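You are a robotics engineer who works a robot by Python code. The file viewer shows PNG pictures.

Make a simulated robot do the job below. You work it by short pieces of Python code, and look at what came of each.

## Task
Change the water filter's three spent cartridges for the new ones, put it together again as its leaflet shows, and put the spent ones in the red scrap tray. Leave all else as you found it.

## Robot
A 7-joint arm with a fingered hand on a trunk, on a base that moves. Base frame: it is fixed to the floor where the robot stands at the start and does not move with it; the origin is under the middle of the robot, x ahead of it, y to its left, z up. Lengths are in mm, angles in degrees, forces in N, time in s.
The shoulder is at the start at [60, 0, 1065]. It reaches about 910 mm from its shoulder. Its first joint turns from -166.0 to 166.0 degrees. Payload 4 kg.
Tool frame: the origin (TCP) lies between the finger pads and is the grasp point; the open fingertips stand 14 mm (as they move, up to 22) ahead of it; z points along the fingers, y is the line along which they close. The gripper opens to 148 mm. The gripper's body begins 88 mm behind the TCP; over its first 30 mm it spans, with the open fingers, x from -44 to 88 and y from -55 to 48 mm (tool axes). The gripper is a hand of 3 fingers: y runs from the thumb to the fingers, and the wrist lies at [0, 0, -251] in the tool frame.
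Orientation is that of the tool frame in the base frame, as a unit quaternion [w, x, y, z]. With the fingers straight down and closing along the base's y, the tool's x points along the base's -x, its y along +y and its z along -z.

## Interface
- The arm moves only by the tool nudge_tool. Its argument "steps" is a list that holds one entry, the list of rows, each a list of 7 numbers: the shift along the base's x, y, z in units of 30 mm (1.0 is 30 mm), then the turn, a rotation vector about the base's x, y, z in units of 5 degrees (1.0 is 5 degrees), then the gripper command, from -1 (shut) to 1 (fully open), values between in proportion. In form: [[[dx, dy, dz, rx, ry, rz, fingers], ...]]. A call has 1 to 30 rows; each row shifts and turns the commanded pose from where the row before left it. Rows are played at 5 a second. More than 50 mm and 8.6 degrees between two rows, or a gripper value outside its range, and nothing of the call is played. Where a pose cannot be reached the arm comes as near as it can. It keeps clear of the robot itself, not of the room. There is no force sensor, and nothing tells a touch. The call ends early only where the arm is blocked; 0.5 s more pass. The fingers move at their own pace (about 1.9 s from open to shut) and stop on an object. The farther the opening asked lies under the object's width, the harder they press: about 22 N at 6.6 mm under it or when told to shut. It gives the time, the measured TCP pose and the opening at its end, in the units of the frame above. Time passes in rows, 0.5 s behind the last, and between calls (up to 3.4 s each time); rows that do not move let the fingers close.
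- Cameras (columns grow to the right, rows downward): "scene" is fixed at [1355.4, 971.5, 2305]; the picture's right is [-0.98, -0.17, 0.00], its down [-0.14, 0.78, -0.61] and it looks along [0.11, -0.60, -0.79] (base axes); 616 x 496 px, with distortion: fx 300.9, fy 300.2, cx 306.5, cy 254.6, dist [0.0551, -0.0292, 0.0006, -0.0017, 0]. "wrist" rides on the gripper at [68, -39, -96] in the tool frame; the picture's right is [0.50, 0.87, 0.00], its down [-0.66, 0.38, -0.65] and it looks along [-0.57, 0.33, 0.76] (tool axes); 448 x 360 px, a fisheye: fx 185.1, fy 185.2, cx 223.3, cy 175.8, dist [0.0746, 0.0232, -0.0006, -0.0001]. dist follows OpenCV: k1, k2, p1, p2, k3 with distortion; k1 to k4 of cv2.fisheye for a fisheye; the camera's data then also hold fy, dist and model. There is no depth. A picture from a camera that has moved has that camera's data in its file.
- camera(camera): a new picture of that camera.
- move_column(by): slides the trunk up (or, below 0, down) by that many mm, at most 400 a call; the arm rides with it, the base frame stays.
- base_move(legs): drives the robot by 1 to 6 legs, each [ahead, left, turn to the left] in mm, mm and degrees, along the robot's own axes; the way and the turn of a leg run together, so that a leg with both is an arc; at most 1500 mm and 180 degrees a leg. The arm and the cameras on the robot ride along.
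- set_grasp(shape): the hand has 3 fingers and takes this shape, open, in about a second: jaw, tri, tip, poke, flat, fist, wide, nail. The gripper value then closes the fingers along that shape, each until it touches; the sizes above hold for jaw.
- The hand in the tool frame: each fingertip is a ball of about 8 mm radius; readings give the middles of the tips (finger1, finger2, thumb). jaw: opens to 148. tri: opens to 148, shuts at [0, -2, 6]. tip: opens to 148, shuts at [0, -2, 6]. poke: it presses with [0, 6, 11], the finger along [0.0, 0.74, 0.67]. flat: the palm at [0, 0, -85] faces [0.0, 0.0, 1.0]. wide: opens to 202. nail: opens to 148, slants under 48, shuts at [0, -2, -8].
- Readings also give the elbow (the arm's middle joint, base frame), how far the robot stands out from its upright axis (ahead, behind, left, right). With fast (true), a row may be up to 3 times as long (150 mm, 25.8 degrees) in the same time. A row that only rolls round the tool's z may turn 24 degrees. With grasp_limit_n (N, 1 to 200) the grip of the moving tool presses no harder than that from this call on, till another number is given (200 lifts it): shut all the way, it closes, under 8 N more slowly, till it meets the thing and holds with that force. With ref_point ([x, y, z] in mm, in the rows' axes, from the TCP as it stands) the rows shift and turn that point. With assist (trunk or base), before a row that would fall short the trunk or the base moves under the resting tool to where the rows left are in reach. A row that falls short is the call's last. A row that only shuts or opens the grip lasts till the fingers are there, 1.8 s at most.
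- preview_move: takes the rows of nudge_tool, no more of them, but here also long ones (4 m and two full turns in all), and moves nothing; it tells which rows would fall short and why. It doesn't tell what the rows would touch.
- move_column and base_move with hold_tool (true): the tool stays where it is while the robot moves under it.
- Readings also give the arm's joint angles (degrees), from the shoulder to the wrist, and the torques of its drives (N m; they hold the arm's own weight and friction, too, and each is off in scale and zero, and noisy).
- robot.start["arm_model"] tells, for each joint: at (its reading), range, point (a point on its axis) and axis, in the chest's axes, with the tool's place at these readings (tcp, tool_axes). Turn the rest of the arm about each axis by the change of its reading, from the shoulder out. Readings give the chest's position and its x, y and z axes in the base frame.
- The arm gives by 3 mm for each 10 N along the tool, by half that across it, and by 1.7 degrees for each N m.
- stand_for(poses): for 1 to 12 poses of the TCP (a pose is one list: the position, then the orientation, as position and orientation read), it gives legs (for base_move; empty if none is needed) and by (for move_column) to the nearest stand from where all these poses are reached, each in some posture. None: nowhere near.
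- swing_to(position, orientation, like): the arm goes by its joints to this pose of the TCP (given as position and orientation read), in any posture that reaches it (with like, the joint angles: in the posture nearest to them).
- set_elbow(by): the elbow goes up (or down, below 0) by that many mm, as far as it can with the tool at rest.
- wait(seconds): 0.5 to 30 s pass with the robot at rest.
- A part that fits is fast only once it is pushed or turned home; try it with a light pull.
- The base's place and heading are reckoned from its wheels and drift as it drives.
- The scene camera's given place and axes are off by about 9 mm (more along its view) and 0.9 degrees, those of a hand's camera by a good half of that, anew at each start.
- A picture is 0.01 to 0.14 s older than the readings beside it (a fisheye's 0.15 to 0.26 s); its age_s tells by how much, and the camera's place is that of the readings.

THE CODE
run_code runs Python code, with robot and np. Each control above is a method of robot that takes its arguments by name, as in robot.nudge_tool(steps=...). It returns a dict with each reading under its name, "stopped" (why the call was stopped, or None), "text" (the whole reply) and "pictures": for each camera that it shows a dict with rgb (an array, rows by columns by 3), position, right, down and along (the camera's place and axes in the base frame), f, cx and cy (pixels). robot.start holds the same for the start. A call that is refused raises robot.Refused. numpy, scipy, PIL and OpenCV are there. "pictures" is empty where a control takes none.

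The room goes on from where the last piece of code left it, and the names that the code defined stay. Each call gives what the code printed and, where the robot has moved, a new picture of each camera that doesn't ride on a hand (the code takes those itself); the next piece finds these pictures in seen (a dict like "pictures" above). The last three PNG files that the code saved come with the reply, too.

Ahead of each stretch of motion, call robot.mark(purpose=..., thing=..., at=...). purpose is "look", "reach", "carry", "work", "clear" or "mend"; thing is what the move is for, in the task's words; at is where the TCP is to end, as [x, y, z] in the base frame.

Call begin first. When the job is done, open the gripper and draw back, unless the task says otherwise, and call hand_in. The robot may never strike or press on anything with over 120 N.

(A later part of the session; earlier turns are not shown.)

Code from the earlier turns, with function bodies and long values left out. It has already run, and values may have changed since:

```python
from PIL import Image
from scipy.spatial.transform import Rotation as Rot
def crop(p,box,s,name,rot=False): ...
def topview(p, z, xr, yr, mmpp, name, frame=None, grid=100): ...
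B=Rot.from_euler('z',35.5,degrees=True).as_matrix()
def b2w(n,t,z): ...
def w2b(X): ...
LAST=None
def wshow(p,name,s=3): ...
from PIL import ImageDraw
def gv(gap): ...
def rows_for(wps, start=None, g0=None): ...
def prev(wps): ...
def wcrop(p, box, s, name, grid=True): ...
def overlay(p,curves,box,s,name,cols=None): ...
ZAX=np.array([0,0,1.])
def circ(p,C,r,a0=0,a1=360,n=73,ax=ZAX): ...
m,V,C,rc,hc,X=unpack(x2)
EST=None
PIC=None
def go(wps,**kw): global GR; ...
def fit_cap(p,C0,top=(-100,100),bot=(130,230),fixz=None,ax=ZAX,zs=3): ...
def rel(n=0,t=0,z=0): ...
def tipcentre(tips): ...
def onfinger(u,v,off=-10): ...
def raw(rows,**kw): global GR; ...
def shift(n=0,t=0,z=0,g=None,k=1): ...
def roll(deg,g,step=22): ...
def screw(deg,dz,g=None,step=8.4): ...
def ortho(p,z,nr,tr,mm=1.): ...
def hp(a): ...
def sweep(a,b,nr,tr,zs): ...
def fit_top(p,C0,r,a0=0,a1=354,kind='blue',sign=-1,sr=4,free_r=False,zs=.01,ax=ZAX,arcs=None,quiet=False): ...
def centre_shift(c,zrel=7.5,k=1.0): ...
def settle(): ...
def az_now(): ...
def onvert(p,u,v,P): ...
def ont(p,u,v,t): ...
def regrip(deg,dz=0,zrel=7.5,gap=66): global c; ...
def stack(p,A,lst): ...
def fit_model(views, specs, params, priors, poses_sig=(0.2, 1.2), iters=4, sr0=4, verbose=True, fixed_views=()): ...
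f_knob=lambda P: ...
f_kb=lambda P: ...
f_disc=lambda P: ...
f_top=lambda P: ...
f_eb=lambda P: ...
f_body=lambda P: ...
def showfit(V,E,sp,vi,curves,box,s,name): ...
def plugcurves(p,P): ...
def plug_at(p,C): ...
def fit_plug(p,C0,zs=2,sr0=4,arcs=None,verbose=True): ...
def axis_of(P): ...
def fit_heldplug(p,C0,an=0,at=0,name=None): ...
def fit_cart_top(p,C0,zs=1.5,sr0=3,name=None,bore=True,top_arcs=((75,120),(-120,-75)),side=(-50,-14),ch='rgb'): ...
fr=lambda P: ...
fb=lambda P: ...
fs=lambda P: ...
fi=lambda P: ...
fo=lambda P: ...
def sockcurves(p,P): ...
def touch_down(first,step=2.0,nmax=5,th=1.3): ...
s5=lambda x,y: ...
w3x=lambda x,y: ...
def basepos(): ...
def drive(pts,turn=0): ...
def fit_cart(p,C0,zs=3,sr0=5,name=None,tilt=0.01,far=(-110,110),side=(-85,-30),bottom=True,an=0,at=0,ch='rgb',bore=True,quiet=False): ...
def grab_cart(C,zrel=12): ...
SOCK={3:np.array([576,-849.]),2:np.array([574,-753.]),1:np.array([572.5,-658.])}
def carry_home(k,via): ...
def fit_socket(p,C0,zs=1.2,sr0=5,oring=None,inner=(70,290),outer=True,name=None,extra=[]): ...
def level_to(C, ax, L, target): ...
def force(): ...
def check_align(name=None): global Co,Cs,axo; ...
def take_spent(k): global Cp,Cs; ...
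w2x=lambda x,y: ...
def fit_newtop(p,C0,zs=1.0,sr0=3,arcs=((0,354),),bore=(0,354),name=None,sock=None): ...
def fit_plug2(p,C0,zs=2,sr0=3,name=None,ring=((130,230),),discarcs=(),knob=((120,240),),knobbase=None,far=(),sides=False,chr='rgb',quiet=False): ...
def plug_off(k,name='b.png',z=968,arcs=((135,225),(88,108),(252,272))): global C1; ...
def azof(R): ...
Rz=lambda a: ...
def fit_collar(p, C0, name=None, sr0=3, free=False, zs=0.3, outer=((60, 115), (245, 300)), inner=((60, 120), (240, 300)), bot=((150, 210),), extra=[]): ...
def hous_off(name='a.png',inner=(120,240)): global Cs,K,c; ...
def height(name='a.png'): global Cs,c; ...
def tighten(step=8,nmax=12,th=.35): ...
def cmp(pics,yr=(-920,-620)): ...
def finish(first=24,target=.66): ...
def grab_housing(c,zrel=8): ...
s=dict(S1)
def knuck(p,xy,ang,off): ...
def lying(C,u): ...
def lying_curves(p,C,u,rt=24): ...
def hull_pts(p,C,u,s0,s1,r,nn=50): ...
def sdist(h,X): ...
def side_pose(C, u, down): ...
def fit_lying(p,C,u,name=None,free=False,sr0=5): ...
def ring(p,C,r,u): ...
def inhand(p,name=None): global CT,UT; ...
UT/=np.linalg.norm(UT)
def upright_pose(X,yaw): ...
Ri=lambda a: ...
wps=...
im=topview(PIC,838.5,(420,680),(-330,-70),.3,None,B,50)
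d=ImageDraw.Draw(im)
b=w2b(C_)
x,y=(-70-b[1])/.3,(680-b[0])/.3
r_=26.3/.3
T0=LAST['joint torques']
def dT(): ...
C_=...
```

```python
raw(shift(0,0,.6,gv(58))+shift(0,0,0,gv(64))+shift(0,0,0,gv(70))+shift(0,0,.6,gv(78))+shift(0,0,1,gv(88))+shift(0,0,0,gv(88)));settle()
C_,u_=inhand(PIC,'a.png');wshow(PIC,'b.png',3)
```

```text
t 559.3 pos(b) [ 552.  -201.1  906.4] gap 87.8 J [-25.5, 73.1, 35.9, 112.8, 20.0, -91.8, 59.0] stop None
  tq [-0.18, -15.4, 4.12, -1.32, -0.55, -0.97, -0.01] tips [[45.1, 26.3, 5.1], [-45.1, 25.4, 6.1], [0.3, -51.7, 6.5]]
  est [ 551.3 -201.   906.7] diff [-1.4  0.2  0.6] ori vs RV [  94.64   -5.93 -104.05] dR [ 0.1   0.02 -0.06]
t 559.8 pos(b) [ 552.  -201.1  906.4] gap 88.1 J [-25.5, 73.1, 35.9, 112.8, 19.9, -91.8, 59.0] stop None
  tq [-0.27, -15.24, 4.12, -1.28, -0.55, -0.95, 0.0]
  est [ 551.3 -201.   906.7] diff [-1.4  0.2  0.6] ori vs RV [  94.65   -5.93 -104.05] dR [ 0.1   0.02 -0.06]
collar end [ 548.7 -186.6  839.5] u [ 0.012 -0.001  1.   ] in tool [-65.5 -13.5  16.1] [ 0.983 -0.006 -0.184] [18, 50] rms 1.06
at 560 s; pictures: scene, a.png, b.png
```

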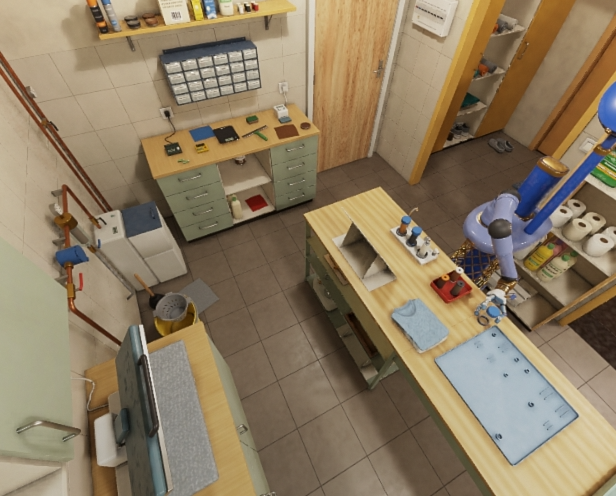

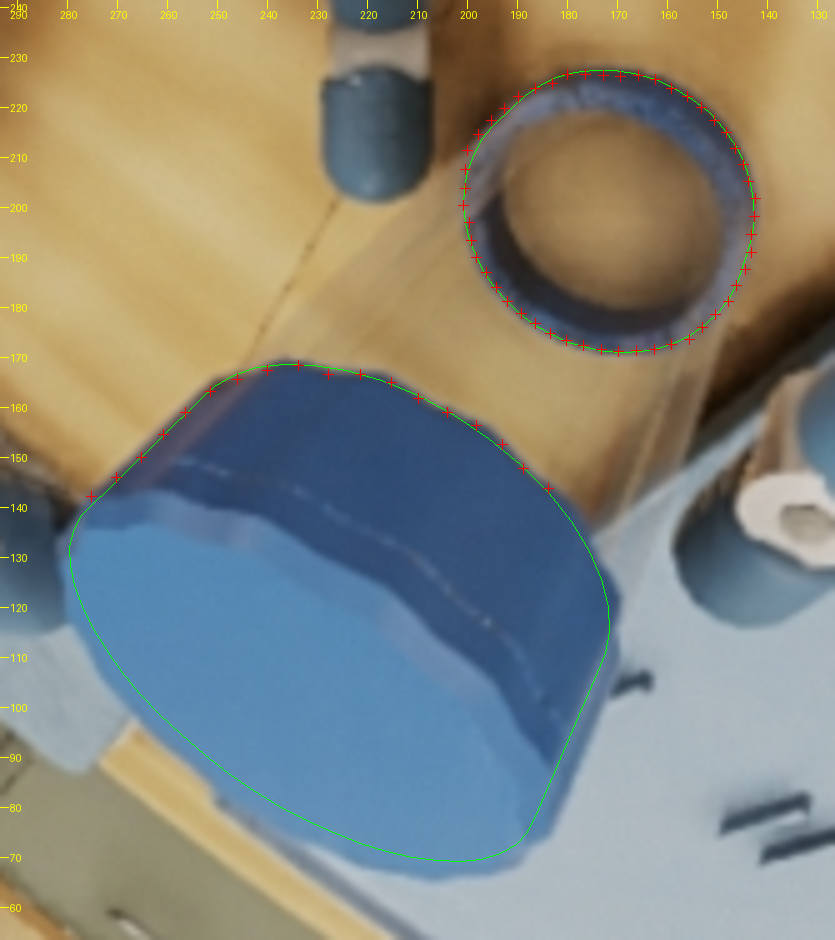

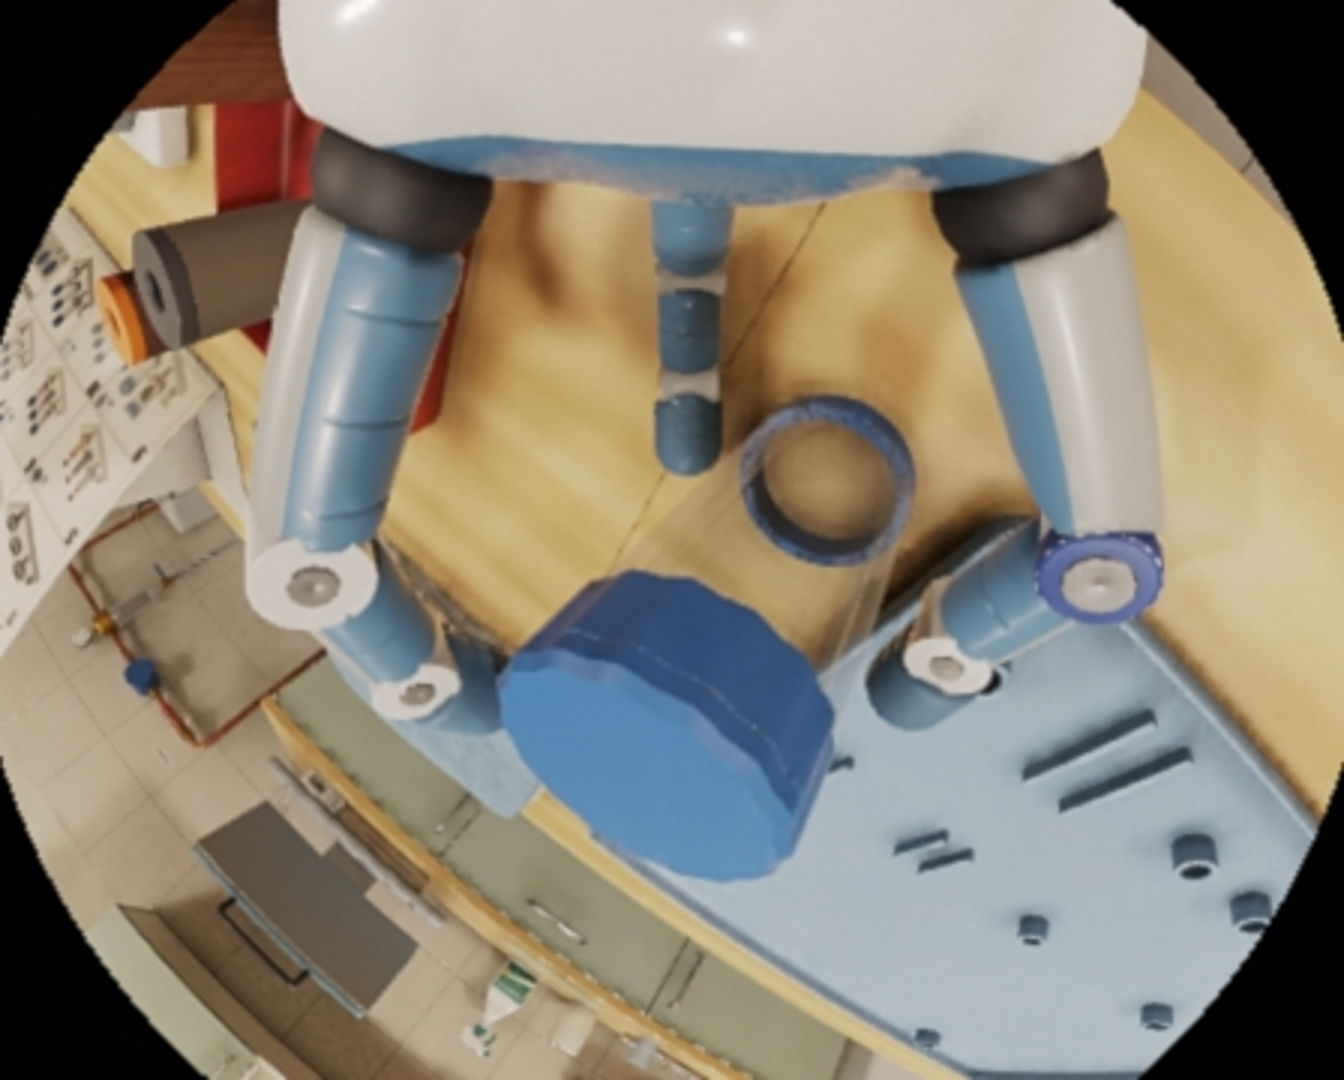

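```python
c1=C_+ZAX*116.5;P0,R0=EST
dd=R0[:,2].copy();dd[2]=0;dd/=np.linalg.norm(dd);lat=np.cross(ZAX,dd)
def Rp(a,roll): return Rot.from_rotvec(ZAX*np.radians(roll)).as_matrix()@Rot.from_rotvec(lat*np.radians(a)).as_matrix()@R0
print((Rp(78.7,0)[:,2]).round(2),azof(Rp(78.7,0)))
P1=P0-R0[:,2]*50+ZAX*6
b=w2b(c1)
wps=[(P1,R0,gv(88),13,5),(P1-dd*3+ZAX*80,Rp(32,0),gv(88),18,7),(b2w(b[0]-20,b[1]-10,1028),Rp(68,45),gv(68),18,8),(b2w(b[0]-2,b[1]-1,1008),Rp(78.7,108),gv(68),18,8.4),(b2w(b[0],b[1],996),Rz(0),gv(68),18,8)]
rows,g=rows_for(wps);print(len(rows));print(robot.preview_move(steps=[rows[:30]])['text']);prev(wps)
```

```text
[ 0.  0. -1.] -128.53003103388502
28
every row is in reach
fingertips at the last pose, as now bent (base frame): [[509.0, 187.0, 990.0], [599.0, 195.0, 990.0], [562.0, 113.0, 990.0]]
every row is in reach
fingertips at the last pose, as now bent (base frame): [[509.0, 187.0, 990.0], [599.0, 196.0, 990.0], [561.0, 114.0, 990.0]]
at 560 s; pictures: scene
```

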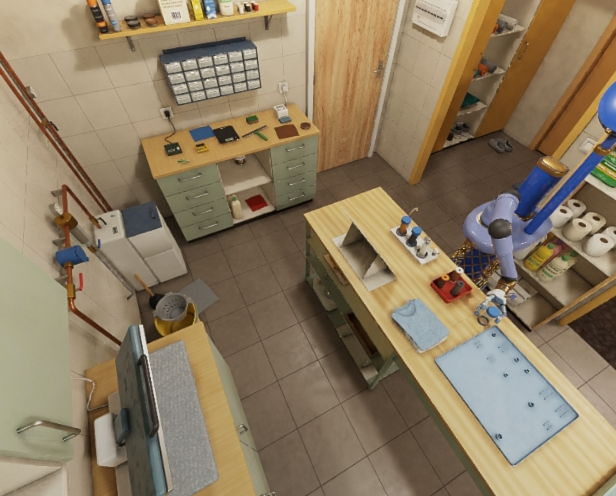

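```python
robot.mark(purpose="mend",thing="take the first housing by its cap again",at=list(map(float,c1-ZAX*9)))
go(wps);settle()
c=fit_cap(PIC,c1,zs=1);wshow(PIC,'b.png',2)
```

```text
t 565.8 pos(b) [ 548.  -188.8  995.9] gap 67.8 J [-15.1, 72.7, 77.3, 61.2, 111.2, -87.4, -164.7] stop None
  tq [-0.39, -17.71, 5.79, -2.32, -0.01, 0.01, 0.01] tips [[36.0, 21.6, 6.3], [-35.9, 19.9, 5.8], [0.4, -42.0, 6.5]]
  est [ 549.4 -189.4  996.1] diff [ 2.8 -1.   0.4] ori vs RV [0.23 0.01 0.03] dR [ 0.15 -0.04 -0.18]
t 566.3 pos(b) [ 547.9 -188.8  995.9] gap 67.8 J [-15.1, 72.7, 77.3, 61.2, 111.3, -87.4, -164.6] stop None
  tq [-0.19, -18.01, 5.96, -2.14, 0.02, 0.0, 0.01]
  est [ 549.3 -189.3  996.1] diff [ 2.7 -1.1  0.3] ori vs RV [ 0.27 -0.02 -0.23] dR [ 0.03  0.01 -0.  ]
cap [ 547.3 -189.1  955.7] rel tcp [ -2.    0.2 -40.3] rms 0.3 50
at 566 s; pictures: scene, b.png
```

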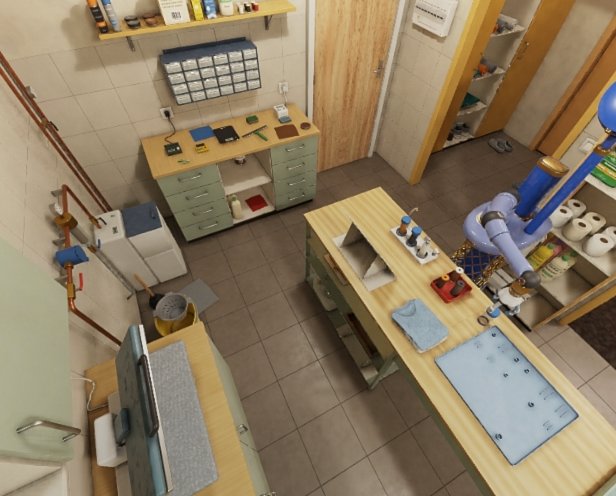

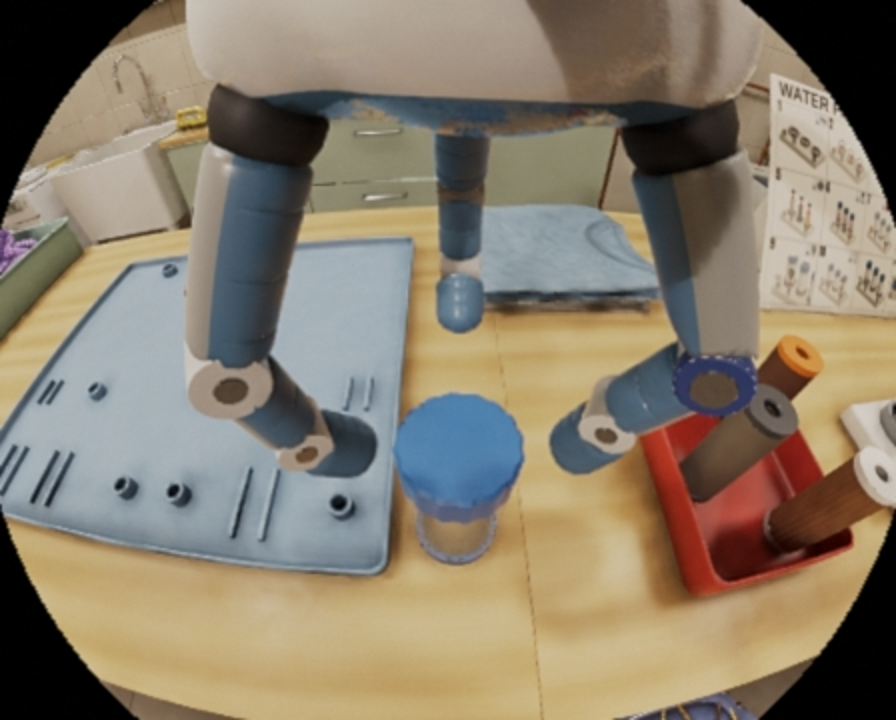

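```python
print(w2b(LAST['elbow']))
base_=[(b2w(547.3,-189,947),Rz(0),None),(b2w(547.3,-189,1100),Rz(0),None)]
for a0 in (0,-30,-60,-90):
    w=base_+[(b2w(575,-653,1105),Rz(a0),None),(b2w(575,-653,985),Rz(a0),None)]
    print(a0);prev(w)
    w+=[(b2w(575,-653,985),Rz(a0-k),None) for k in (110,220,330)]
    try: prev(w)
    except Exception as e: print(e)
```

```text
[ 432.40727292 -496.244295   1247.        ]
0
would fall short: row 7, 8 (row 7: joint 6, 7 at its end (1 is at the shoulder); short by 117.0 mm and 0.0 degrees; another posture of the arm reaches the last pose; with assist the robot looks for a place from which the rows are in reach)
fingertips at the last pose, as now bent (base frame): [[809.0, -180.0, 978.0], [881.0, -173.0, 979.0], [851.0, -239.0, 979.0]]
would fall short: row 7, 8, 9 (row 7: joint 6, 7 at its end (1 is at the shoulder); short by 117.0 mm and 0.0 degrees; another posture of the arm reaches the last pose; with assist the robot looks for a place from which the rows are in reach)
fingertips at the last pose, as now bent (base frame): [[805.0, -201.0, 978.0], [864.0, -159.0, 979.0], [871.0, -231.0, 979.0]]
-30
every row is in reach
fingertips at the last pose, as now bent (base frame): [[823.0, -163.0, 978.0], [888.0, -193.0, 979.0], [830.0, -236.0, 979.0]]
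every row is in reach
fingertips at the last pose, as now bent (base frame): [[809.0, -180.0, 978.0], [881.0, -173.0, 979.0], [851.0, -239.0, 979.0]]
-60
every row is in reach
fingertips at the last pose, as now bent (base frame): [[843.0, -156.0, 978.0], [885.0, -214.0, 979.0], [813.0, -222.0, 979.0]]
every row is in reach
fingertips at the last pose, as now bent (base frame): [[823.0, -163.0, 978.0], [888.0, -193.0, 979.0], [830.0, -236.0, 979.0]]
-90
every row is in reach
fingertips at the last pose, as now bent (base frame): [[864.0, -159.0, 978.0], [871.0, -231.0, 979.0], [805.0, -201.0, 979.0]]
would fall short: row 23 (row 23: joint 5, 7 at its end (1 is at the shoulder); short by 3.0 mm and 16.0 degrees; another posture of the arm reaches the last pose; with assist the robot looks for a place from which the rows are in reach)
fingertips at the last pose, as now bent (base frame): [[843.0, -156.0, 978.0], [885.0, -214.0, 979.0], [813.0, -222.0, 979.0]]
at 566 s; pictures: scene
```

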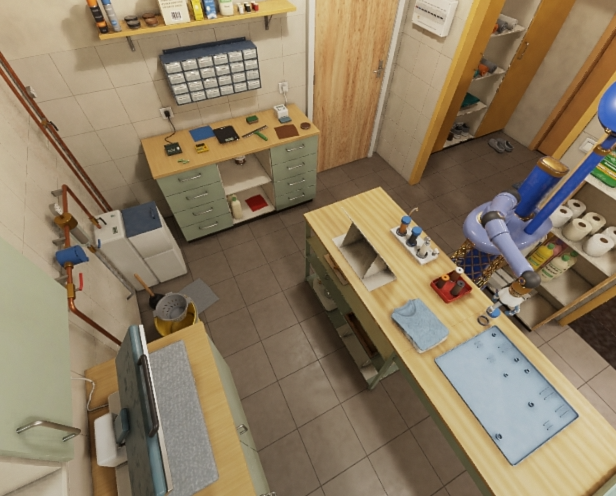

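```python
w=base_+[(b2w(575,-653,1105),Rz(-36),None),(b2w(575,-653,975),Rz(-36),None)]+[(b2w(575,-653,975),Rz(-36-k),None) for k in (120,240,364)]
prev(w)
d=w2b(c-EST[0]);dz=d[2]-24
raw(shift(d[0]*.6,d[1]*.6,-16,None,1)+shift(0,0,dz+16,None,4));settle()
c=fit_cap(PIC,c,zs=1.5);print(centre_shift(c,24))
overlay(PIC,[circ(PIC,c,rc),circ(PIC,c-ZAX*hc,rc,90,270),circ(PIC,c-ZAX*117,26.3,90,270)],(150,80,290,235),6,'a.png')
```

```text
every row is in reach
fingertips at the last pose, as now bent (base frame): [[829.0, -160.0, 968.0], [888.0, -200.0, 969.0], [823.0, -232.0, 969.0]]
t 567.7 pos(b) [ 549.6 -189.1  929.8] gap 67.8 J [-14.8, 77.7, 74.1, 63.8, 108.3, -81.5, -163.0] stop None
  tq [-0.43, -18.01, 6.17, -2.02, -0.02, 0.08, -0.04] tips [[36.0, 21.6, 6.3], [-35.9, 19.9, 5.8], [0.4, -42.0, 6.5]]
  est [ 549.7 -188.8  930.4] diff [0.1 0.6 1.1] ori vs RV [ 0.14  0.05 -0.22] dR [-0.04  0.03  0.02]
t 568.2 pos(b) [ 549.5 -188.9  930.1] gap 67.8 J [-14.7, 77.6, 74.2, 63.8, 108.3, -81.5, -163.0] stop None
  tq [-0.19, -18.32, 6.18, -1.93, 0.02, -0.01, -0.04]
  est [ 549.5 -188.7  930.7] diff [-0.   0.5  1.2] ori vs RV [ 0.21  0.   -0.22] dR [-0.08  0.06  0.02]
cap [ 547.6 -188.4  955.5] rel tcp [-1.9  0.3 24.8] rms 0.53 50
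(np.float64(-1.9051876262182637), np.float64(0.27862663161406387), np.float64(0.8399906455224482))
at 568 s; pictures: scene, a.png
```

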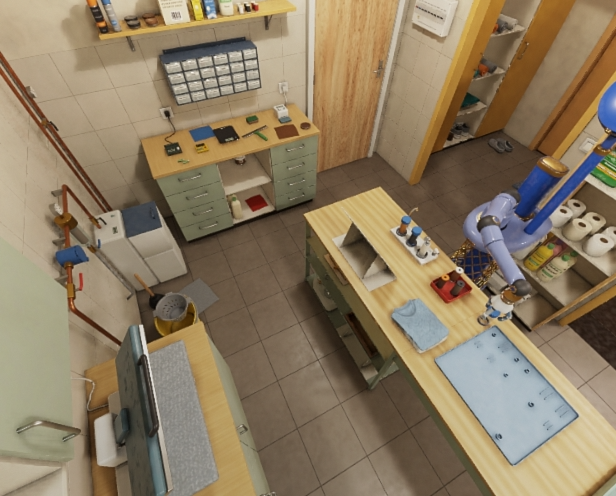

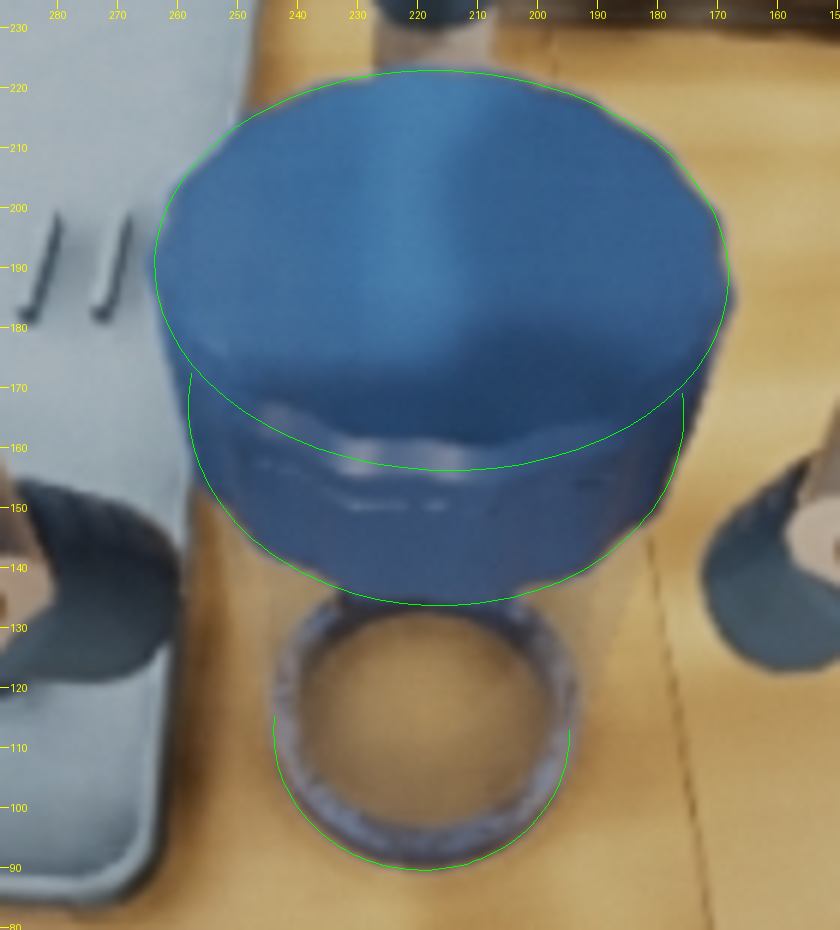

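```python
raw(shift(-1.4,.2,.4,-1)+shift(0,0,0,-1,4),grasp_limit_n=18);pA=PIC
c=fit_cap(PIC,c,zs=2)
raw(shift(0,0,12,-1,2));settle();pB=PIC
c=fit_cap(PIC,EST[0]+ZAX*24,zs=2)
K=fit_collar(PIC,c-ZAX*117,'a.png');print('tilt',w2b(c-K)[:2].round(1),LAST['fingertips'])
ims=[wcrop(p,(150,80,290,235),5,None) for p in (pA,pB)];W=Image.new('RGB',(1400,775));W.paste(ims[0],(0,0));W.paste(ims[1],(700,0));W.save('b.png')
```

```text
t 569.6 pos(b) [ 547.2 -187.9  931.3] gap 48.3 J [-14.6, 77.5, 74.2, 64.4, 108.3, -81.4, -162.6] stop None
  tq [-0.26, -17.98, 6.39, -2.16, -0.01, 0.05, -0.04] tips [[28.0, 17.0, 5.9], [-27.2, 16.6, 4.7], [0.5, -32.0, 6.0]]
  est [ 547.3 -188.5  931.2] diff [ 0.3 -1.3 -0.3] ori vs RV [ 0.2   0.02 -0.2 ] dR [-0.12  0.09  0.06]
cap [ 548.1 -188.7  955.4] rel tcp [ 0.7 -0.1 24.3] rms 0.49 50
t 570.5 pos(b) [ 548.7 -188.2  943.3] gap 48.4 J [-14.8, 76.6, 74.7, 63.7, 109.0, -82.5, -163.1] stop None
  tq [0.01, -18.84, 6.66, -2.33, 0.08, -0.07, -0.08] tips [[27.7, 16.4, 5.5], [-27.2, 16.6, 4.7], [-0.1, -30.2, 5.4]]
  est [ 548.6 -188.4  943.5] diff [-0.3 -0.4  0.3] ori vs RV [ 0.26 -0.03 -0.17] dR [ 0.02 -0.01  0.12]
t 571.0 pos(b) [ 548.7 -188.4  943.3] gap 48.4 J [-14.8, 76.6, 74.7, 63.7, 109.0, -82.5, -163.1] stop None
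  tq [-0.21, -18.28, 6.34, -2.14, 0.02, 0.01, -0.04]
  est [ 548.6 -188.6  943.5] diff [-0.3 -0.4  0.3] ori vs RV [ 0.26 -0.03 -0.16] dR [ 0.   -0.01  0.13]
cap [ 549.4 -188.6  968.4] rel tcp [ 0.8 -0.  24.9] rms 0.5 50
collar [ 550.1 -188.7  851.5] rel [  1.6  -0.1 -92. ] {'ro': np.float64(26.7), 'ri': np.float64(21.7), 'h': np.float64(7.0)} [9, 9, 10, 10, 10]
tilt [-0.7  0.1] [[27.7, 16.4, 5.5], [-27.2, 16.6, 4.7], [-0.1, -30.2, 5.4]]
at 571 s; pictures: scene, a.png, b.png
```

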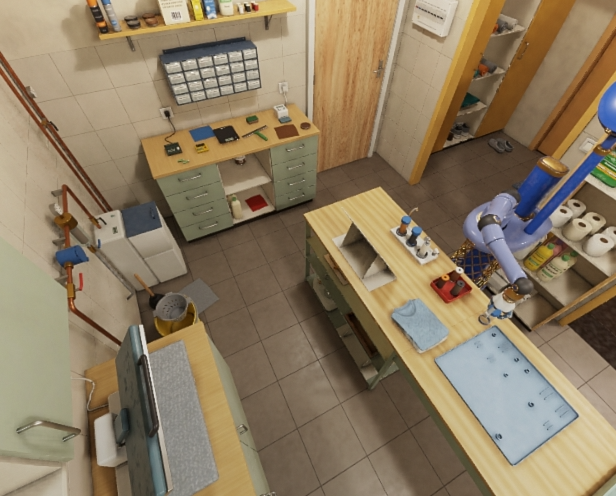

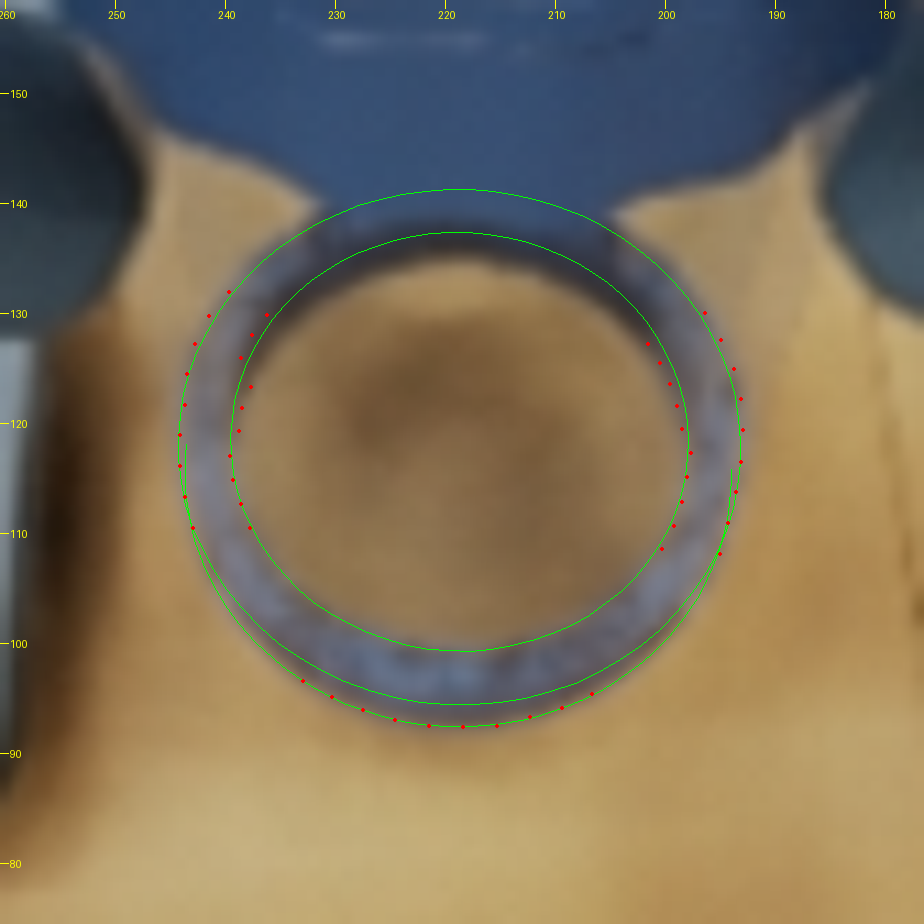

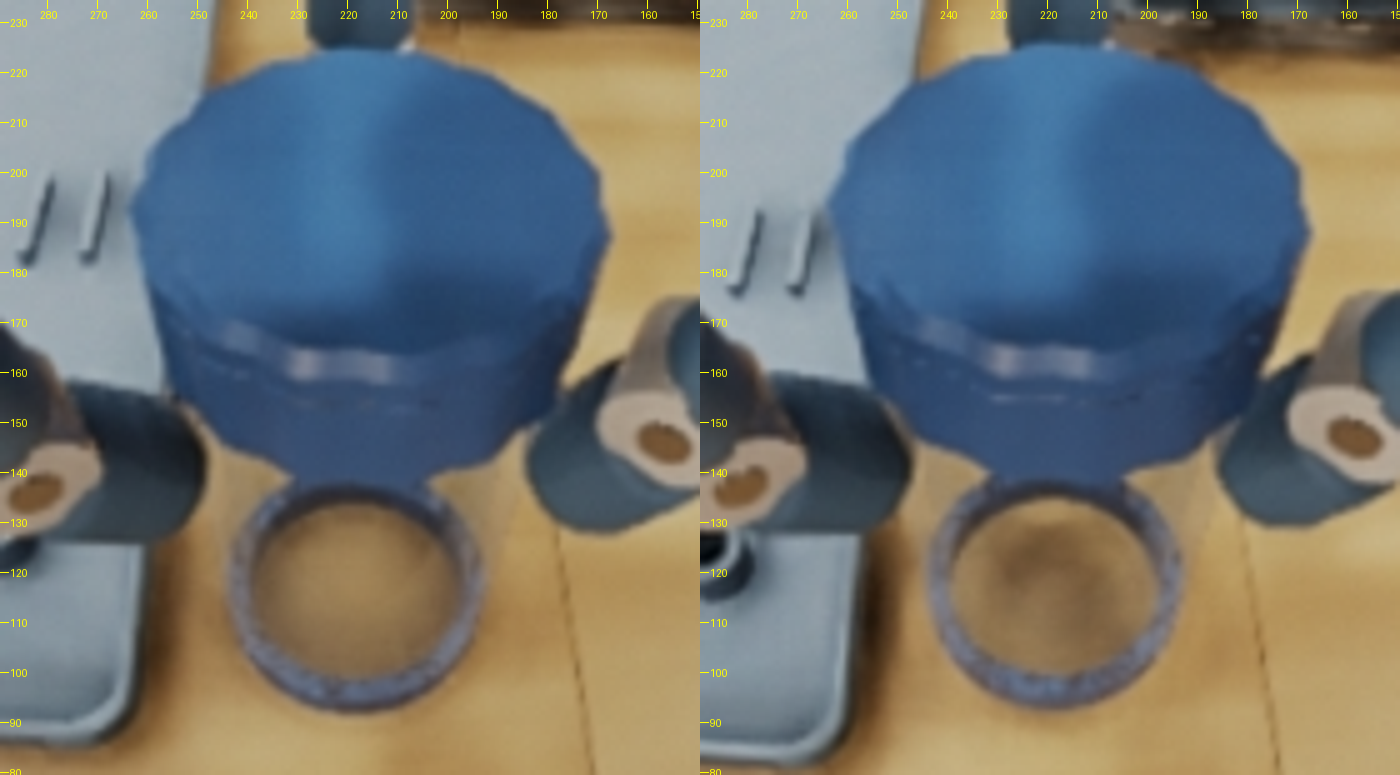

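```python
RELH=EST[1].T@(c-EST[0]);RELK=EST[1].T@(K-(c-ZAX*117));Rh=EST[1].copy()
Rr=lambda a:Rot.from_rotvec([0,0,np.radians(a)]).as_matrix()@Rh
robot.mark(purpose="carry",thing="first housing over the white cartridge",at=list(map(float,b2w(*SOCK[1],970))))
tgt=b2w(575.8,-654.5,1112)-Rr(-38)@RELH
wps=[(b2w(549,-200,1005),Rr(-5),-1,16),(b2w(553,-285,1070),Rr(-14),-1,22),(b2w(572,-600,1094),Rr(-35),-1,28),(tgt,Rr(-38),-1,14)]
go(wps);settle()
c=fit_cap(PIC,EST[0]+EST[1]@RELH,zs=1.5)
K=fit_collar(PIC,c-ZAX*117+EST[1]@RELK,'a.png')
Cs=fit_socket(PIC,b2w(575.8,-654.5,877.4),sr0=4,inner=(90,270),name='c.png')
print('offset',w2b(Cs-K).round(2),'tilt',w2b(c-K)[:2].round(1))
```

```text
t 576.3 pos(b) [ 573.3 -654.5 1088.5] gap 48.4 J [60.6, 60.2, 95.5, 100.8, 120.1, -89.1, -159.1] stop None
  tq [-0.21, -12.83, 7.01, -3.2, 0.05, 0.07, -0.01] tips [[27.4, 16.8, 6.1], [-25.7, 15.4, 5.6], [-0.5, -30.7, 4.4]]
  est [ 573.4 -654.7 1088.3] diff [ 0.1 -0.4 -0.5] ori vs RV [  0.2   -0.16 -38.11] dR [0.16 0.08 0.05]
t 576.8 pos(b) [ 573.3 -654.1 1088.5] gap 48.4 J [60.6, 60.2, 95.4, 100.8, 120.1, -89.1, -159.0] stop None
  tq [-0.29, -12.64, 6.92, -3.14, 0.01, 0.01, -0.03]
  est [ 573.3 -654.3 1088.3] diff [-0.  -0.4 -0.4] ori vs RV [  0.07  -0.2  -38.12] dR [0.23 0.04 0.02]
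cap [ 574.1 -654.9 1113.2] rel tcp [ 0.8 -0.6 24.9] rms 0.57 50
collar [ 574.5 -655.6  996.3] rel [  1.2  -1.3 -92. ] {'ro': np.float64(26.7), 'ri': np.float64(21.7), 'h': np.float64(6.99)} [9, 9, 10, 10, 10]
socket [ 574.8 -657.3  877.4] rel [   1.5   -3.  -210.9] [30, 5, 2, 10]
offset [   0.3    -1.69 -118.84] tilt [-0.4  0.8]
at 577 s; pictures: scene, a.png, c.png
```

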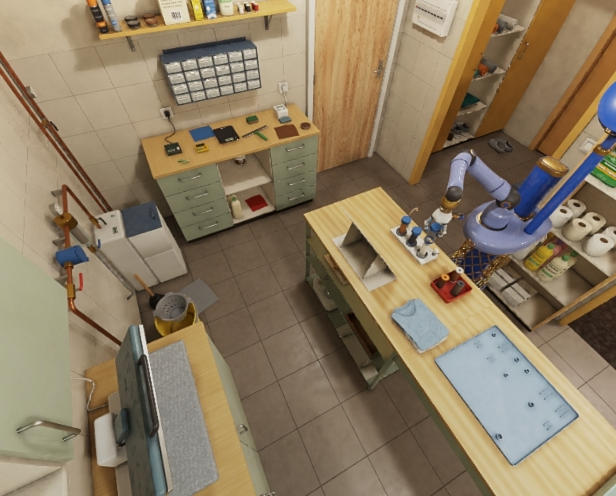

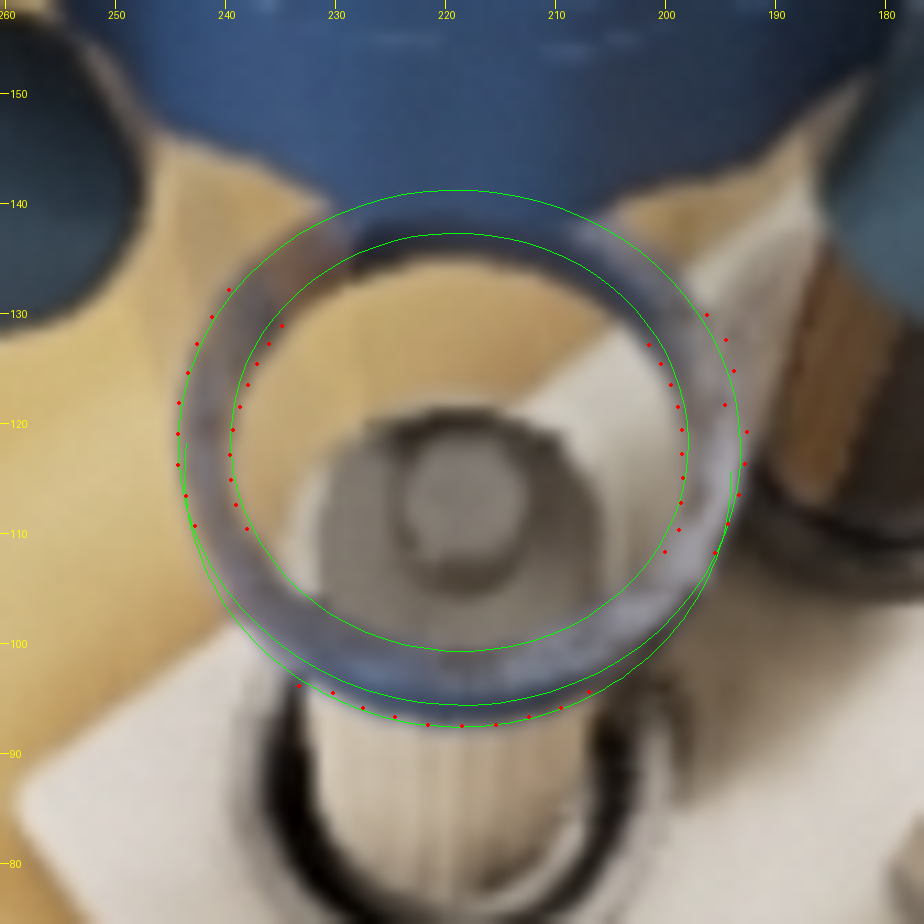

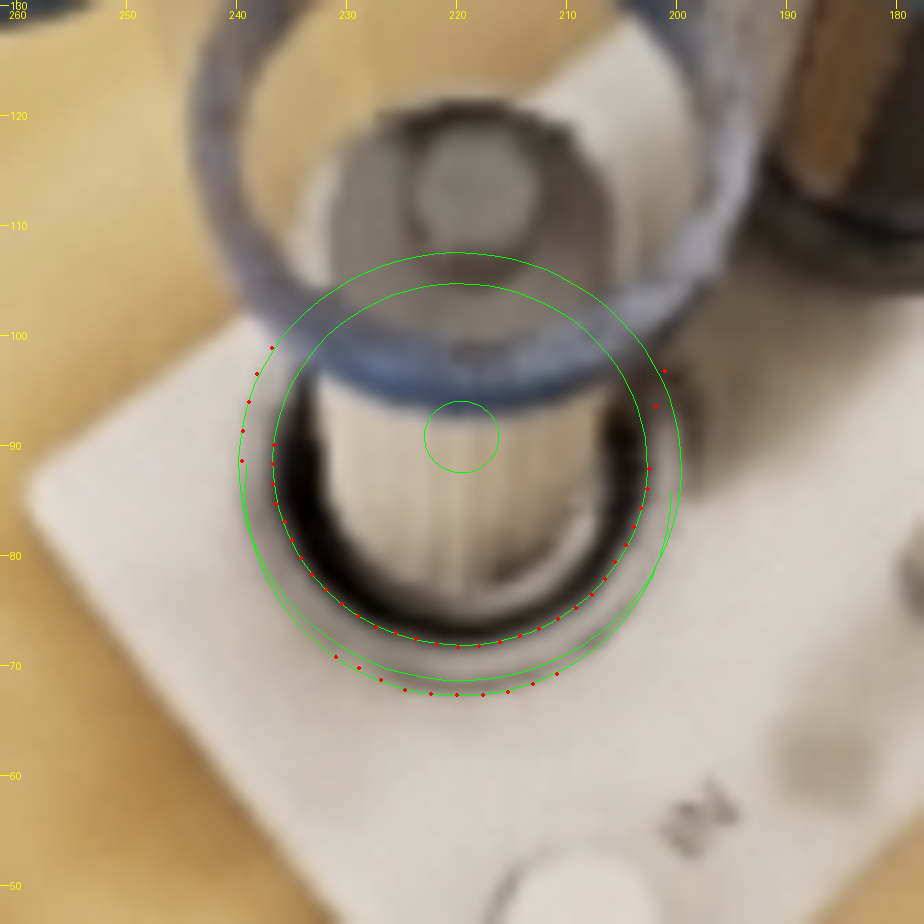

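```python
T0=LAST['joint torques']
raw(shift(.3,-1.4,-11)+shift(0,0,-10)+shift(0,0,-14,None,3));print(dT())
cc=fit_cap(PIC,EST[0]+EST[1]@RELH,zs=1.5)
if abs(dT()[1])<1.2 and abs(w2b(cc-EST[0])[2]-24.9)<1.5:
    raw(shift(0,0,-74,None,5));settle();d=hous_off();print(dT())
```

```text
t 578.0 pos(b) [ 571.2 -655.7 1053.3] gap 48.4 J [60.6, 62.5, 92.4, 104.1, 117.1, -85.4, -157.6] stop None
  tq [0.25, -12.8, 7.36, -2.87, 0.04, 0.04, -0.01] tips [[27.4, 16.8, 6.1], [-25.7, 15.4, 5.6], [-0.5, -30.7, 4.4]]
  est [ 572.2 -655.5 1052.6] diff [ 2.   0.5 -1.4] ori vs RV [ 1.000e-02 -2.300e-01 -3.812e+01] dR [0.09 0.04 0.03]
[ 0.54 -0.16  0.44  0.27  0.03  0.03  0.02]
cap [ 573.2 -656.1 1077.4] rel tcp [ 0.9 -0.6 24.8] rms 0.47 50
t 579.4 pos(b) [ 571.8 -655.5  977.6] gap 48.1 J [59.5, 68.0, 85.5, 108.3, 109.7, -79.1, -154.5] stop None
  tq [0.05, -13.57, 7.61, -2.11, 0.03, 0.06, -0.03] tips [[27.1, 16.9, 4.9], [-27.3, 15.5, 6.3], [-0.5, -30.7, 4.4]]
  est [ 571.9 -655.6  977.8] diff [ 0.1 -0.3  0.4] ori vs RV [-3.000e-02 -1.900e-01 -3.818e+01] dR [ 0.03  0.12 -0.11]
t 579.9 pos(b) [ 571.6 -655.5  978.1] gap 48.1 J [59.6, 67.9, 85.6, 108.4, 109.7, -79.1, -154.5] stop None
  tq [-0.18, -13.33, 7.4, -2.21, 0.0, 0.01, -0.05]
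  est [ 571.7 -655.6  978.3] diff [ 0.1 -0.3  0.3] ori vs RV [-2.000e-02 -2.200e-01 -3.817e+01] dR [ 0.05  0.07 -0.08]
cap [ 572.8 -656.6 1003. ] rel tcp [ 1.1 -1.  24.7] rms 0.43 50
collar [ 574.4 -655.1  886. ] rel [  2.7   0.6 -92.2] {'ro': np.float64(26.7), 'ri': np.float64(21.7), 'h': np.float64(7.0)} [9, 9, 10]
socket [ 573.9 -657.   877.2] rel [   2.2   -1.3 -101.1] [20, 6, 1, 10]
offset [-0.44 -1.9  -8.88] tilt mm [-1.6 -1.6] F 1.2
[ 0.11 -0.69  0.48  0.93 -0.01  0.   -0.02]
at 580 s; pictures: scene, a.png, c.png
```

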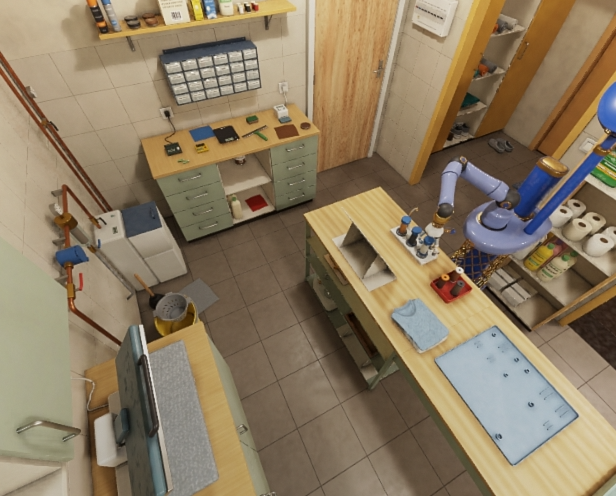

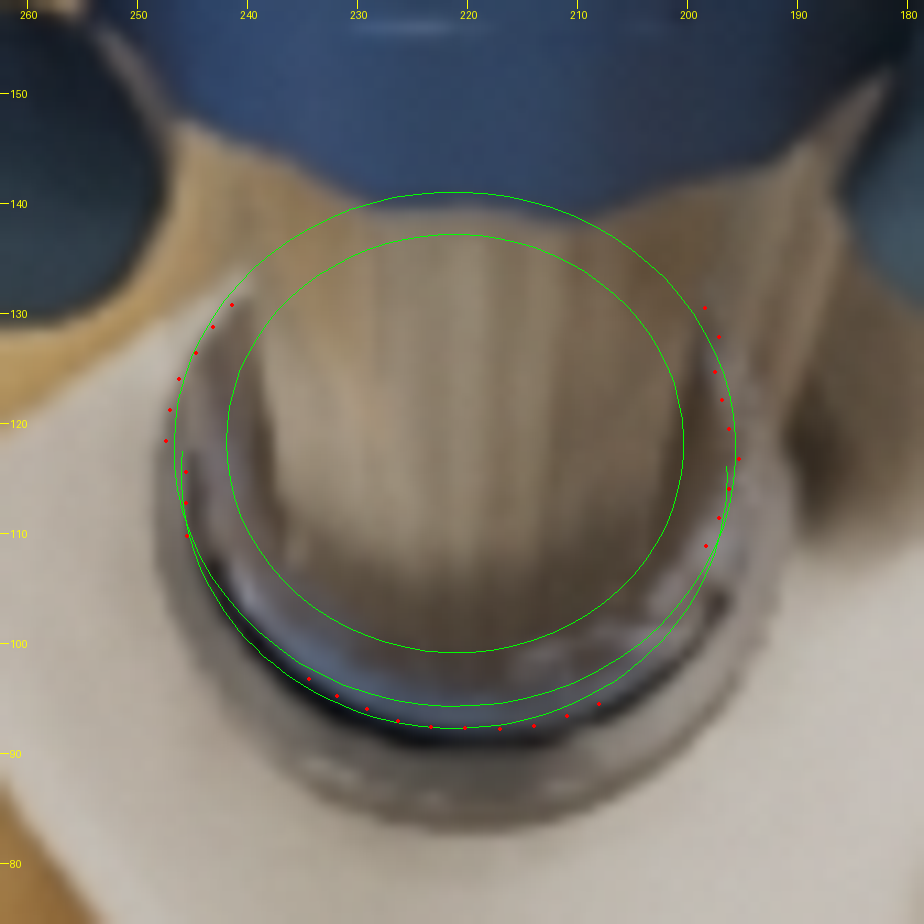

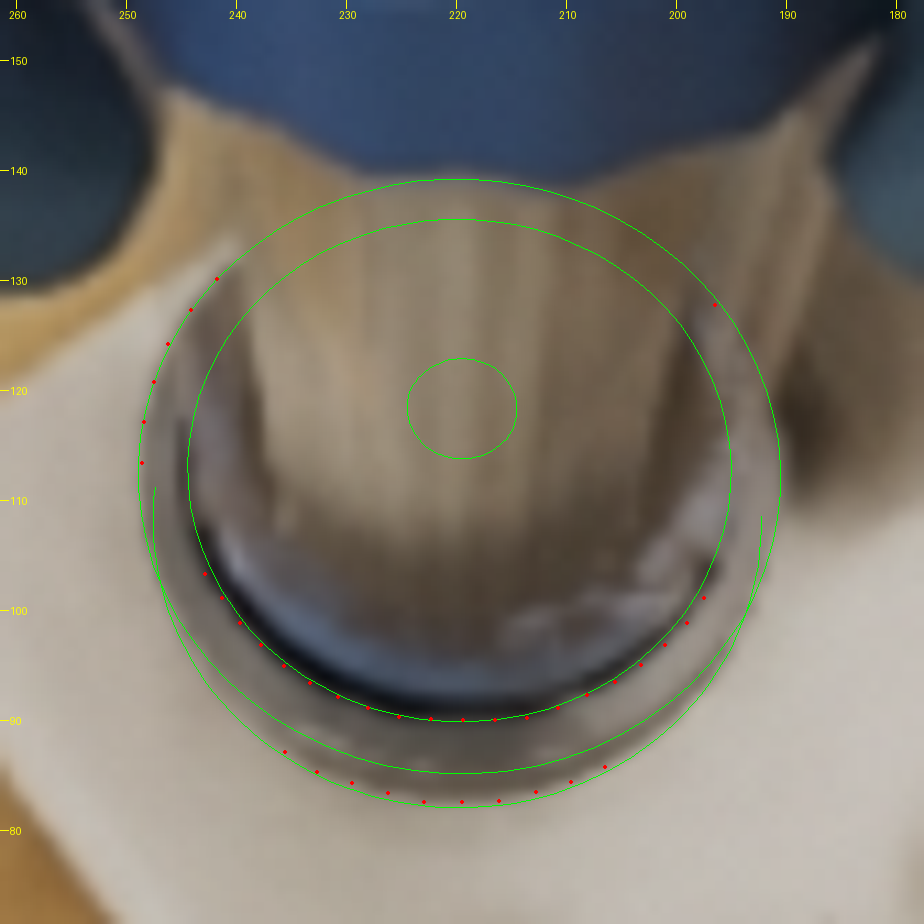

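```python
T0=LAST['joint torques']
def height(name='a.png',zr=8):
    global c,Cs
    c=fit_cap(PIC,EST[0]+ZAX*zr,zs=3);Cs=fit_socket(PIC,b2w(*w2b(c)[:2],877.4),sr0=3,inner=(130,230));h=w2b(c-Cs);print('cap above ring',h.round(1).tolist())
    if name: wcrop(PIC,(155,65,285,235),6,name)
    return h[2]
raw(shift(.9,0,-3)+shift(0,0,-7.5,None,3)+shift());print(dT())
for k in range(3):
    if dT()[1]>.7: break
    raw(shift(0,0,-1.5)+shift());print(dT())
h=height(zr=24.8)
```

```text
t 581.1 pos(b) [ 573.7 -655.   969.8] gap 48.3 J [59.3, 68.6, 84.5, 108.7, 108.6, -78.1, -154.2] stop None
  tq [0.61, -12.58, 5.68, -0.87, 0.45, -0.71, 0.0] tips [[27.1, 16.9, 4.9], [-27.3, 15.5, 6.3], [-0.5, -30.7, 4.4]]
  est [ 573.3 -655.7  968.7] diff [-0.8 -1.5 -2.2] ori vs RV [  0.11  -0.32 -38.15] dR [ 0.08 -0.02 -0.05]
[ 0.79  0.75 -1.72  1.34  0.45 -0.72  0.05]
cap [ 574.6 -656.7  993.6] rel tcp [ 1.3 -0.9 24.9] rms 0.43 50
socket [ 574.7 -657.1  876.8] rel [  1.4  -1.3 -91.9] [16, 6, 2, 10]
cap above ring [-0.1, 0.4, 116.8]
at 581 s; pictures: scene, a.png
```

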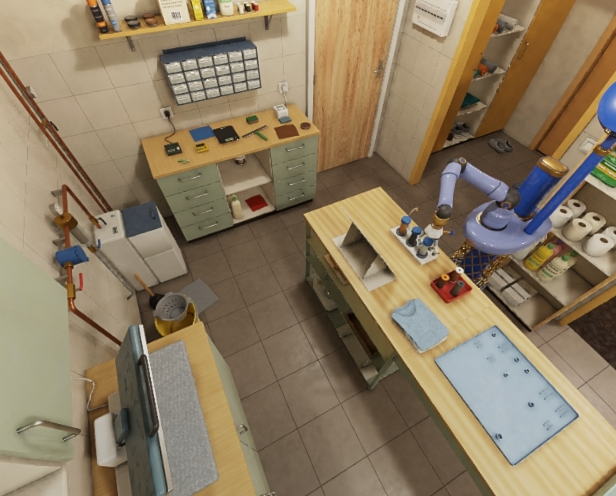

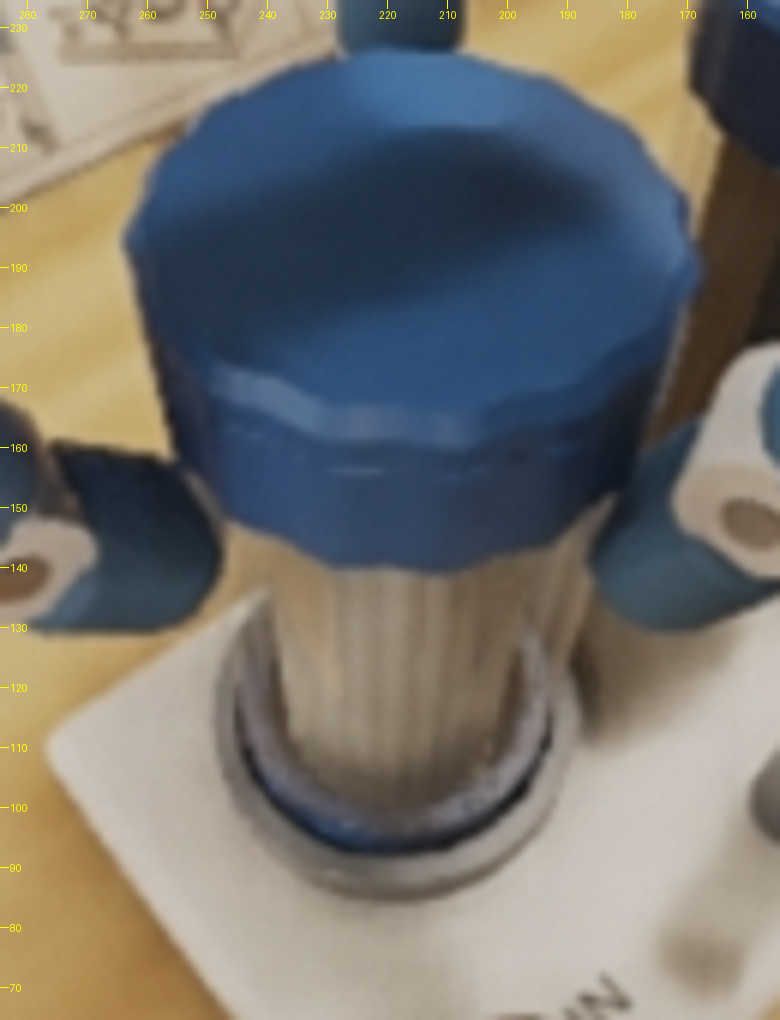

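```python
robot.mark(purpose="work",thing="screw the first housing home",at=list(map(float,rel(0,0,8))))
rows=screw(-358,-1.6,-1,step=16)
t=robot.preview_move(steps=[[[float(x) for x in r] for r in rows]])['text'];print(t)
if t.startswith('every row'):
    raw(rows,fast=True,ref_point=[float(x) for x in b2w(1.2,-1.0,0)]);settle();h=height(zr=24.8);print(w2b(LAST['elbow']))
```

```text
every row is in reach
fingertips at the last pose, as now bent (base frame): [[833.0, -172.0, 961.0], [879.0, -201.0, 960.0], [832.0, -227.0, 961.0]]
t 586.1 pos(b) [ 573.7 -656.   967.3] gap 48.8 J [31.6, 32.8, 32.4, 108.6, 156.2, -45.1, 171.2] stop None
  tq [-0.77, -12.12, 1.69, -3.78, 0.11, -0.34, 0.03] tips [[27.6, 17.2, 4.9], [-26.0, 17.7, 5.1], [0.1, -29.9, 4.7]]
  est [ 573.6 -655.9  967. ] diff [-0.3  0.2 -0.7] ori vs RV [  0.33  -0.11 -36.19] dR [-0.07 -0.02 -0.13]
t 586.6 pos(b) [ 573.9 -655.9  967.3] gap 49.3 J [31.5, 32.8, 32.3, 108.6, 156.2, -45.1, 171.1] stop None
  tq [-0.25, -12.04, 2.13, -4.21, 0.12, -0.09, -0.03]
  est [ 573.7 -655.8  967. ] diff [-0.3  0.1 -0.6] ori vs RV [  0.26  -0.12 -36.07] dR [-0.05 -0.17 -0.16]
cap [ 575.4 -656.2  992.2] rel tcp [ 1.7 -0.4 25.2] rms 0.41 50
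socket [ 575.4 -656.5  877.4] rel [  1.6  -0.7 -89.6] [16, 6, 2, 10]
cap above ring [0.1, 0.3, 114.8]
[ 322.56591854 -709.99135783 1418.4       ]
at 587 s; pictures: scene, a.png
```

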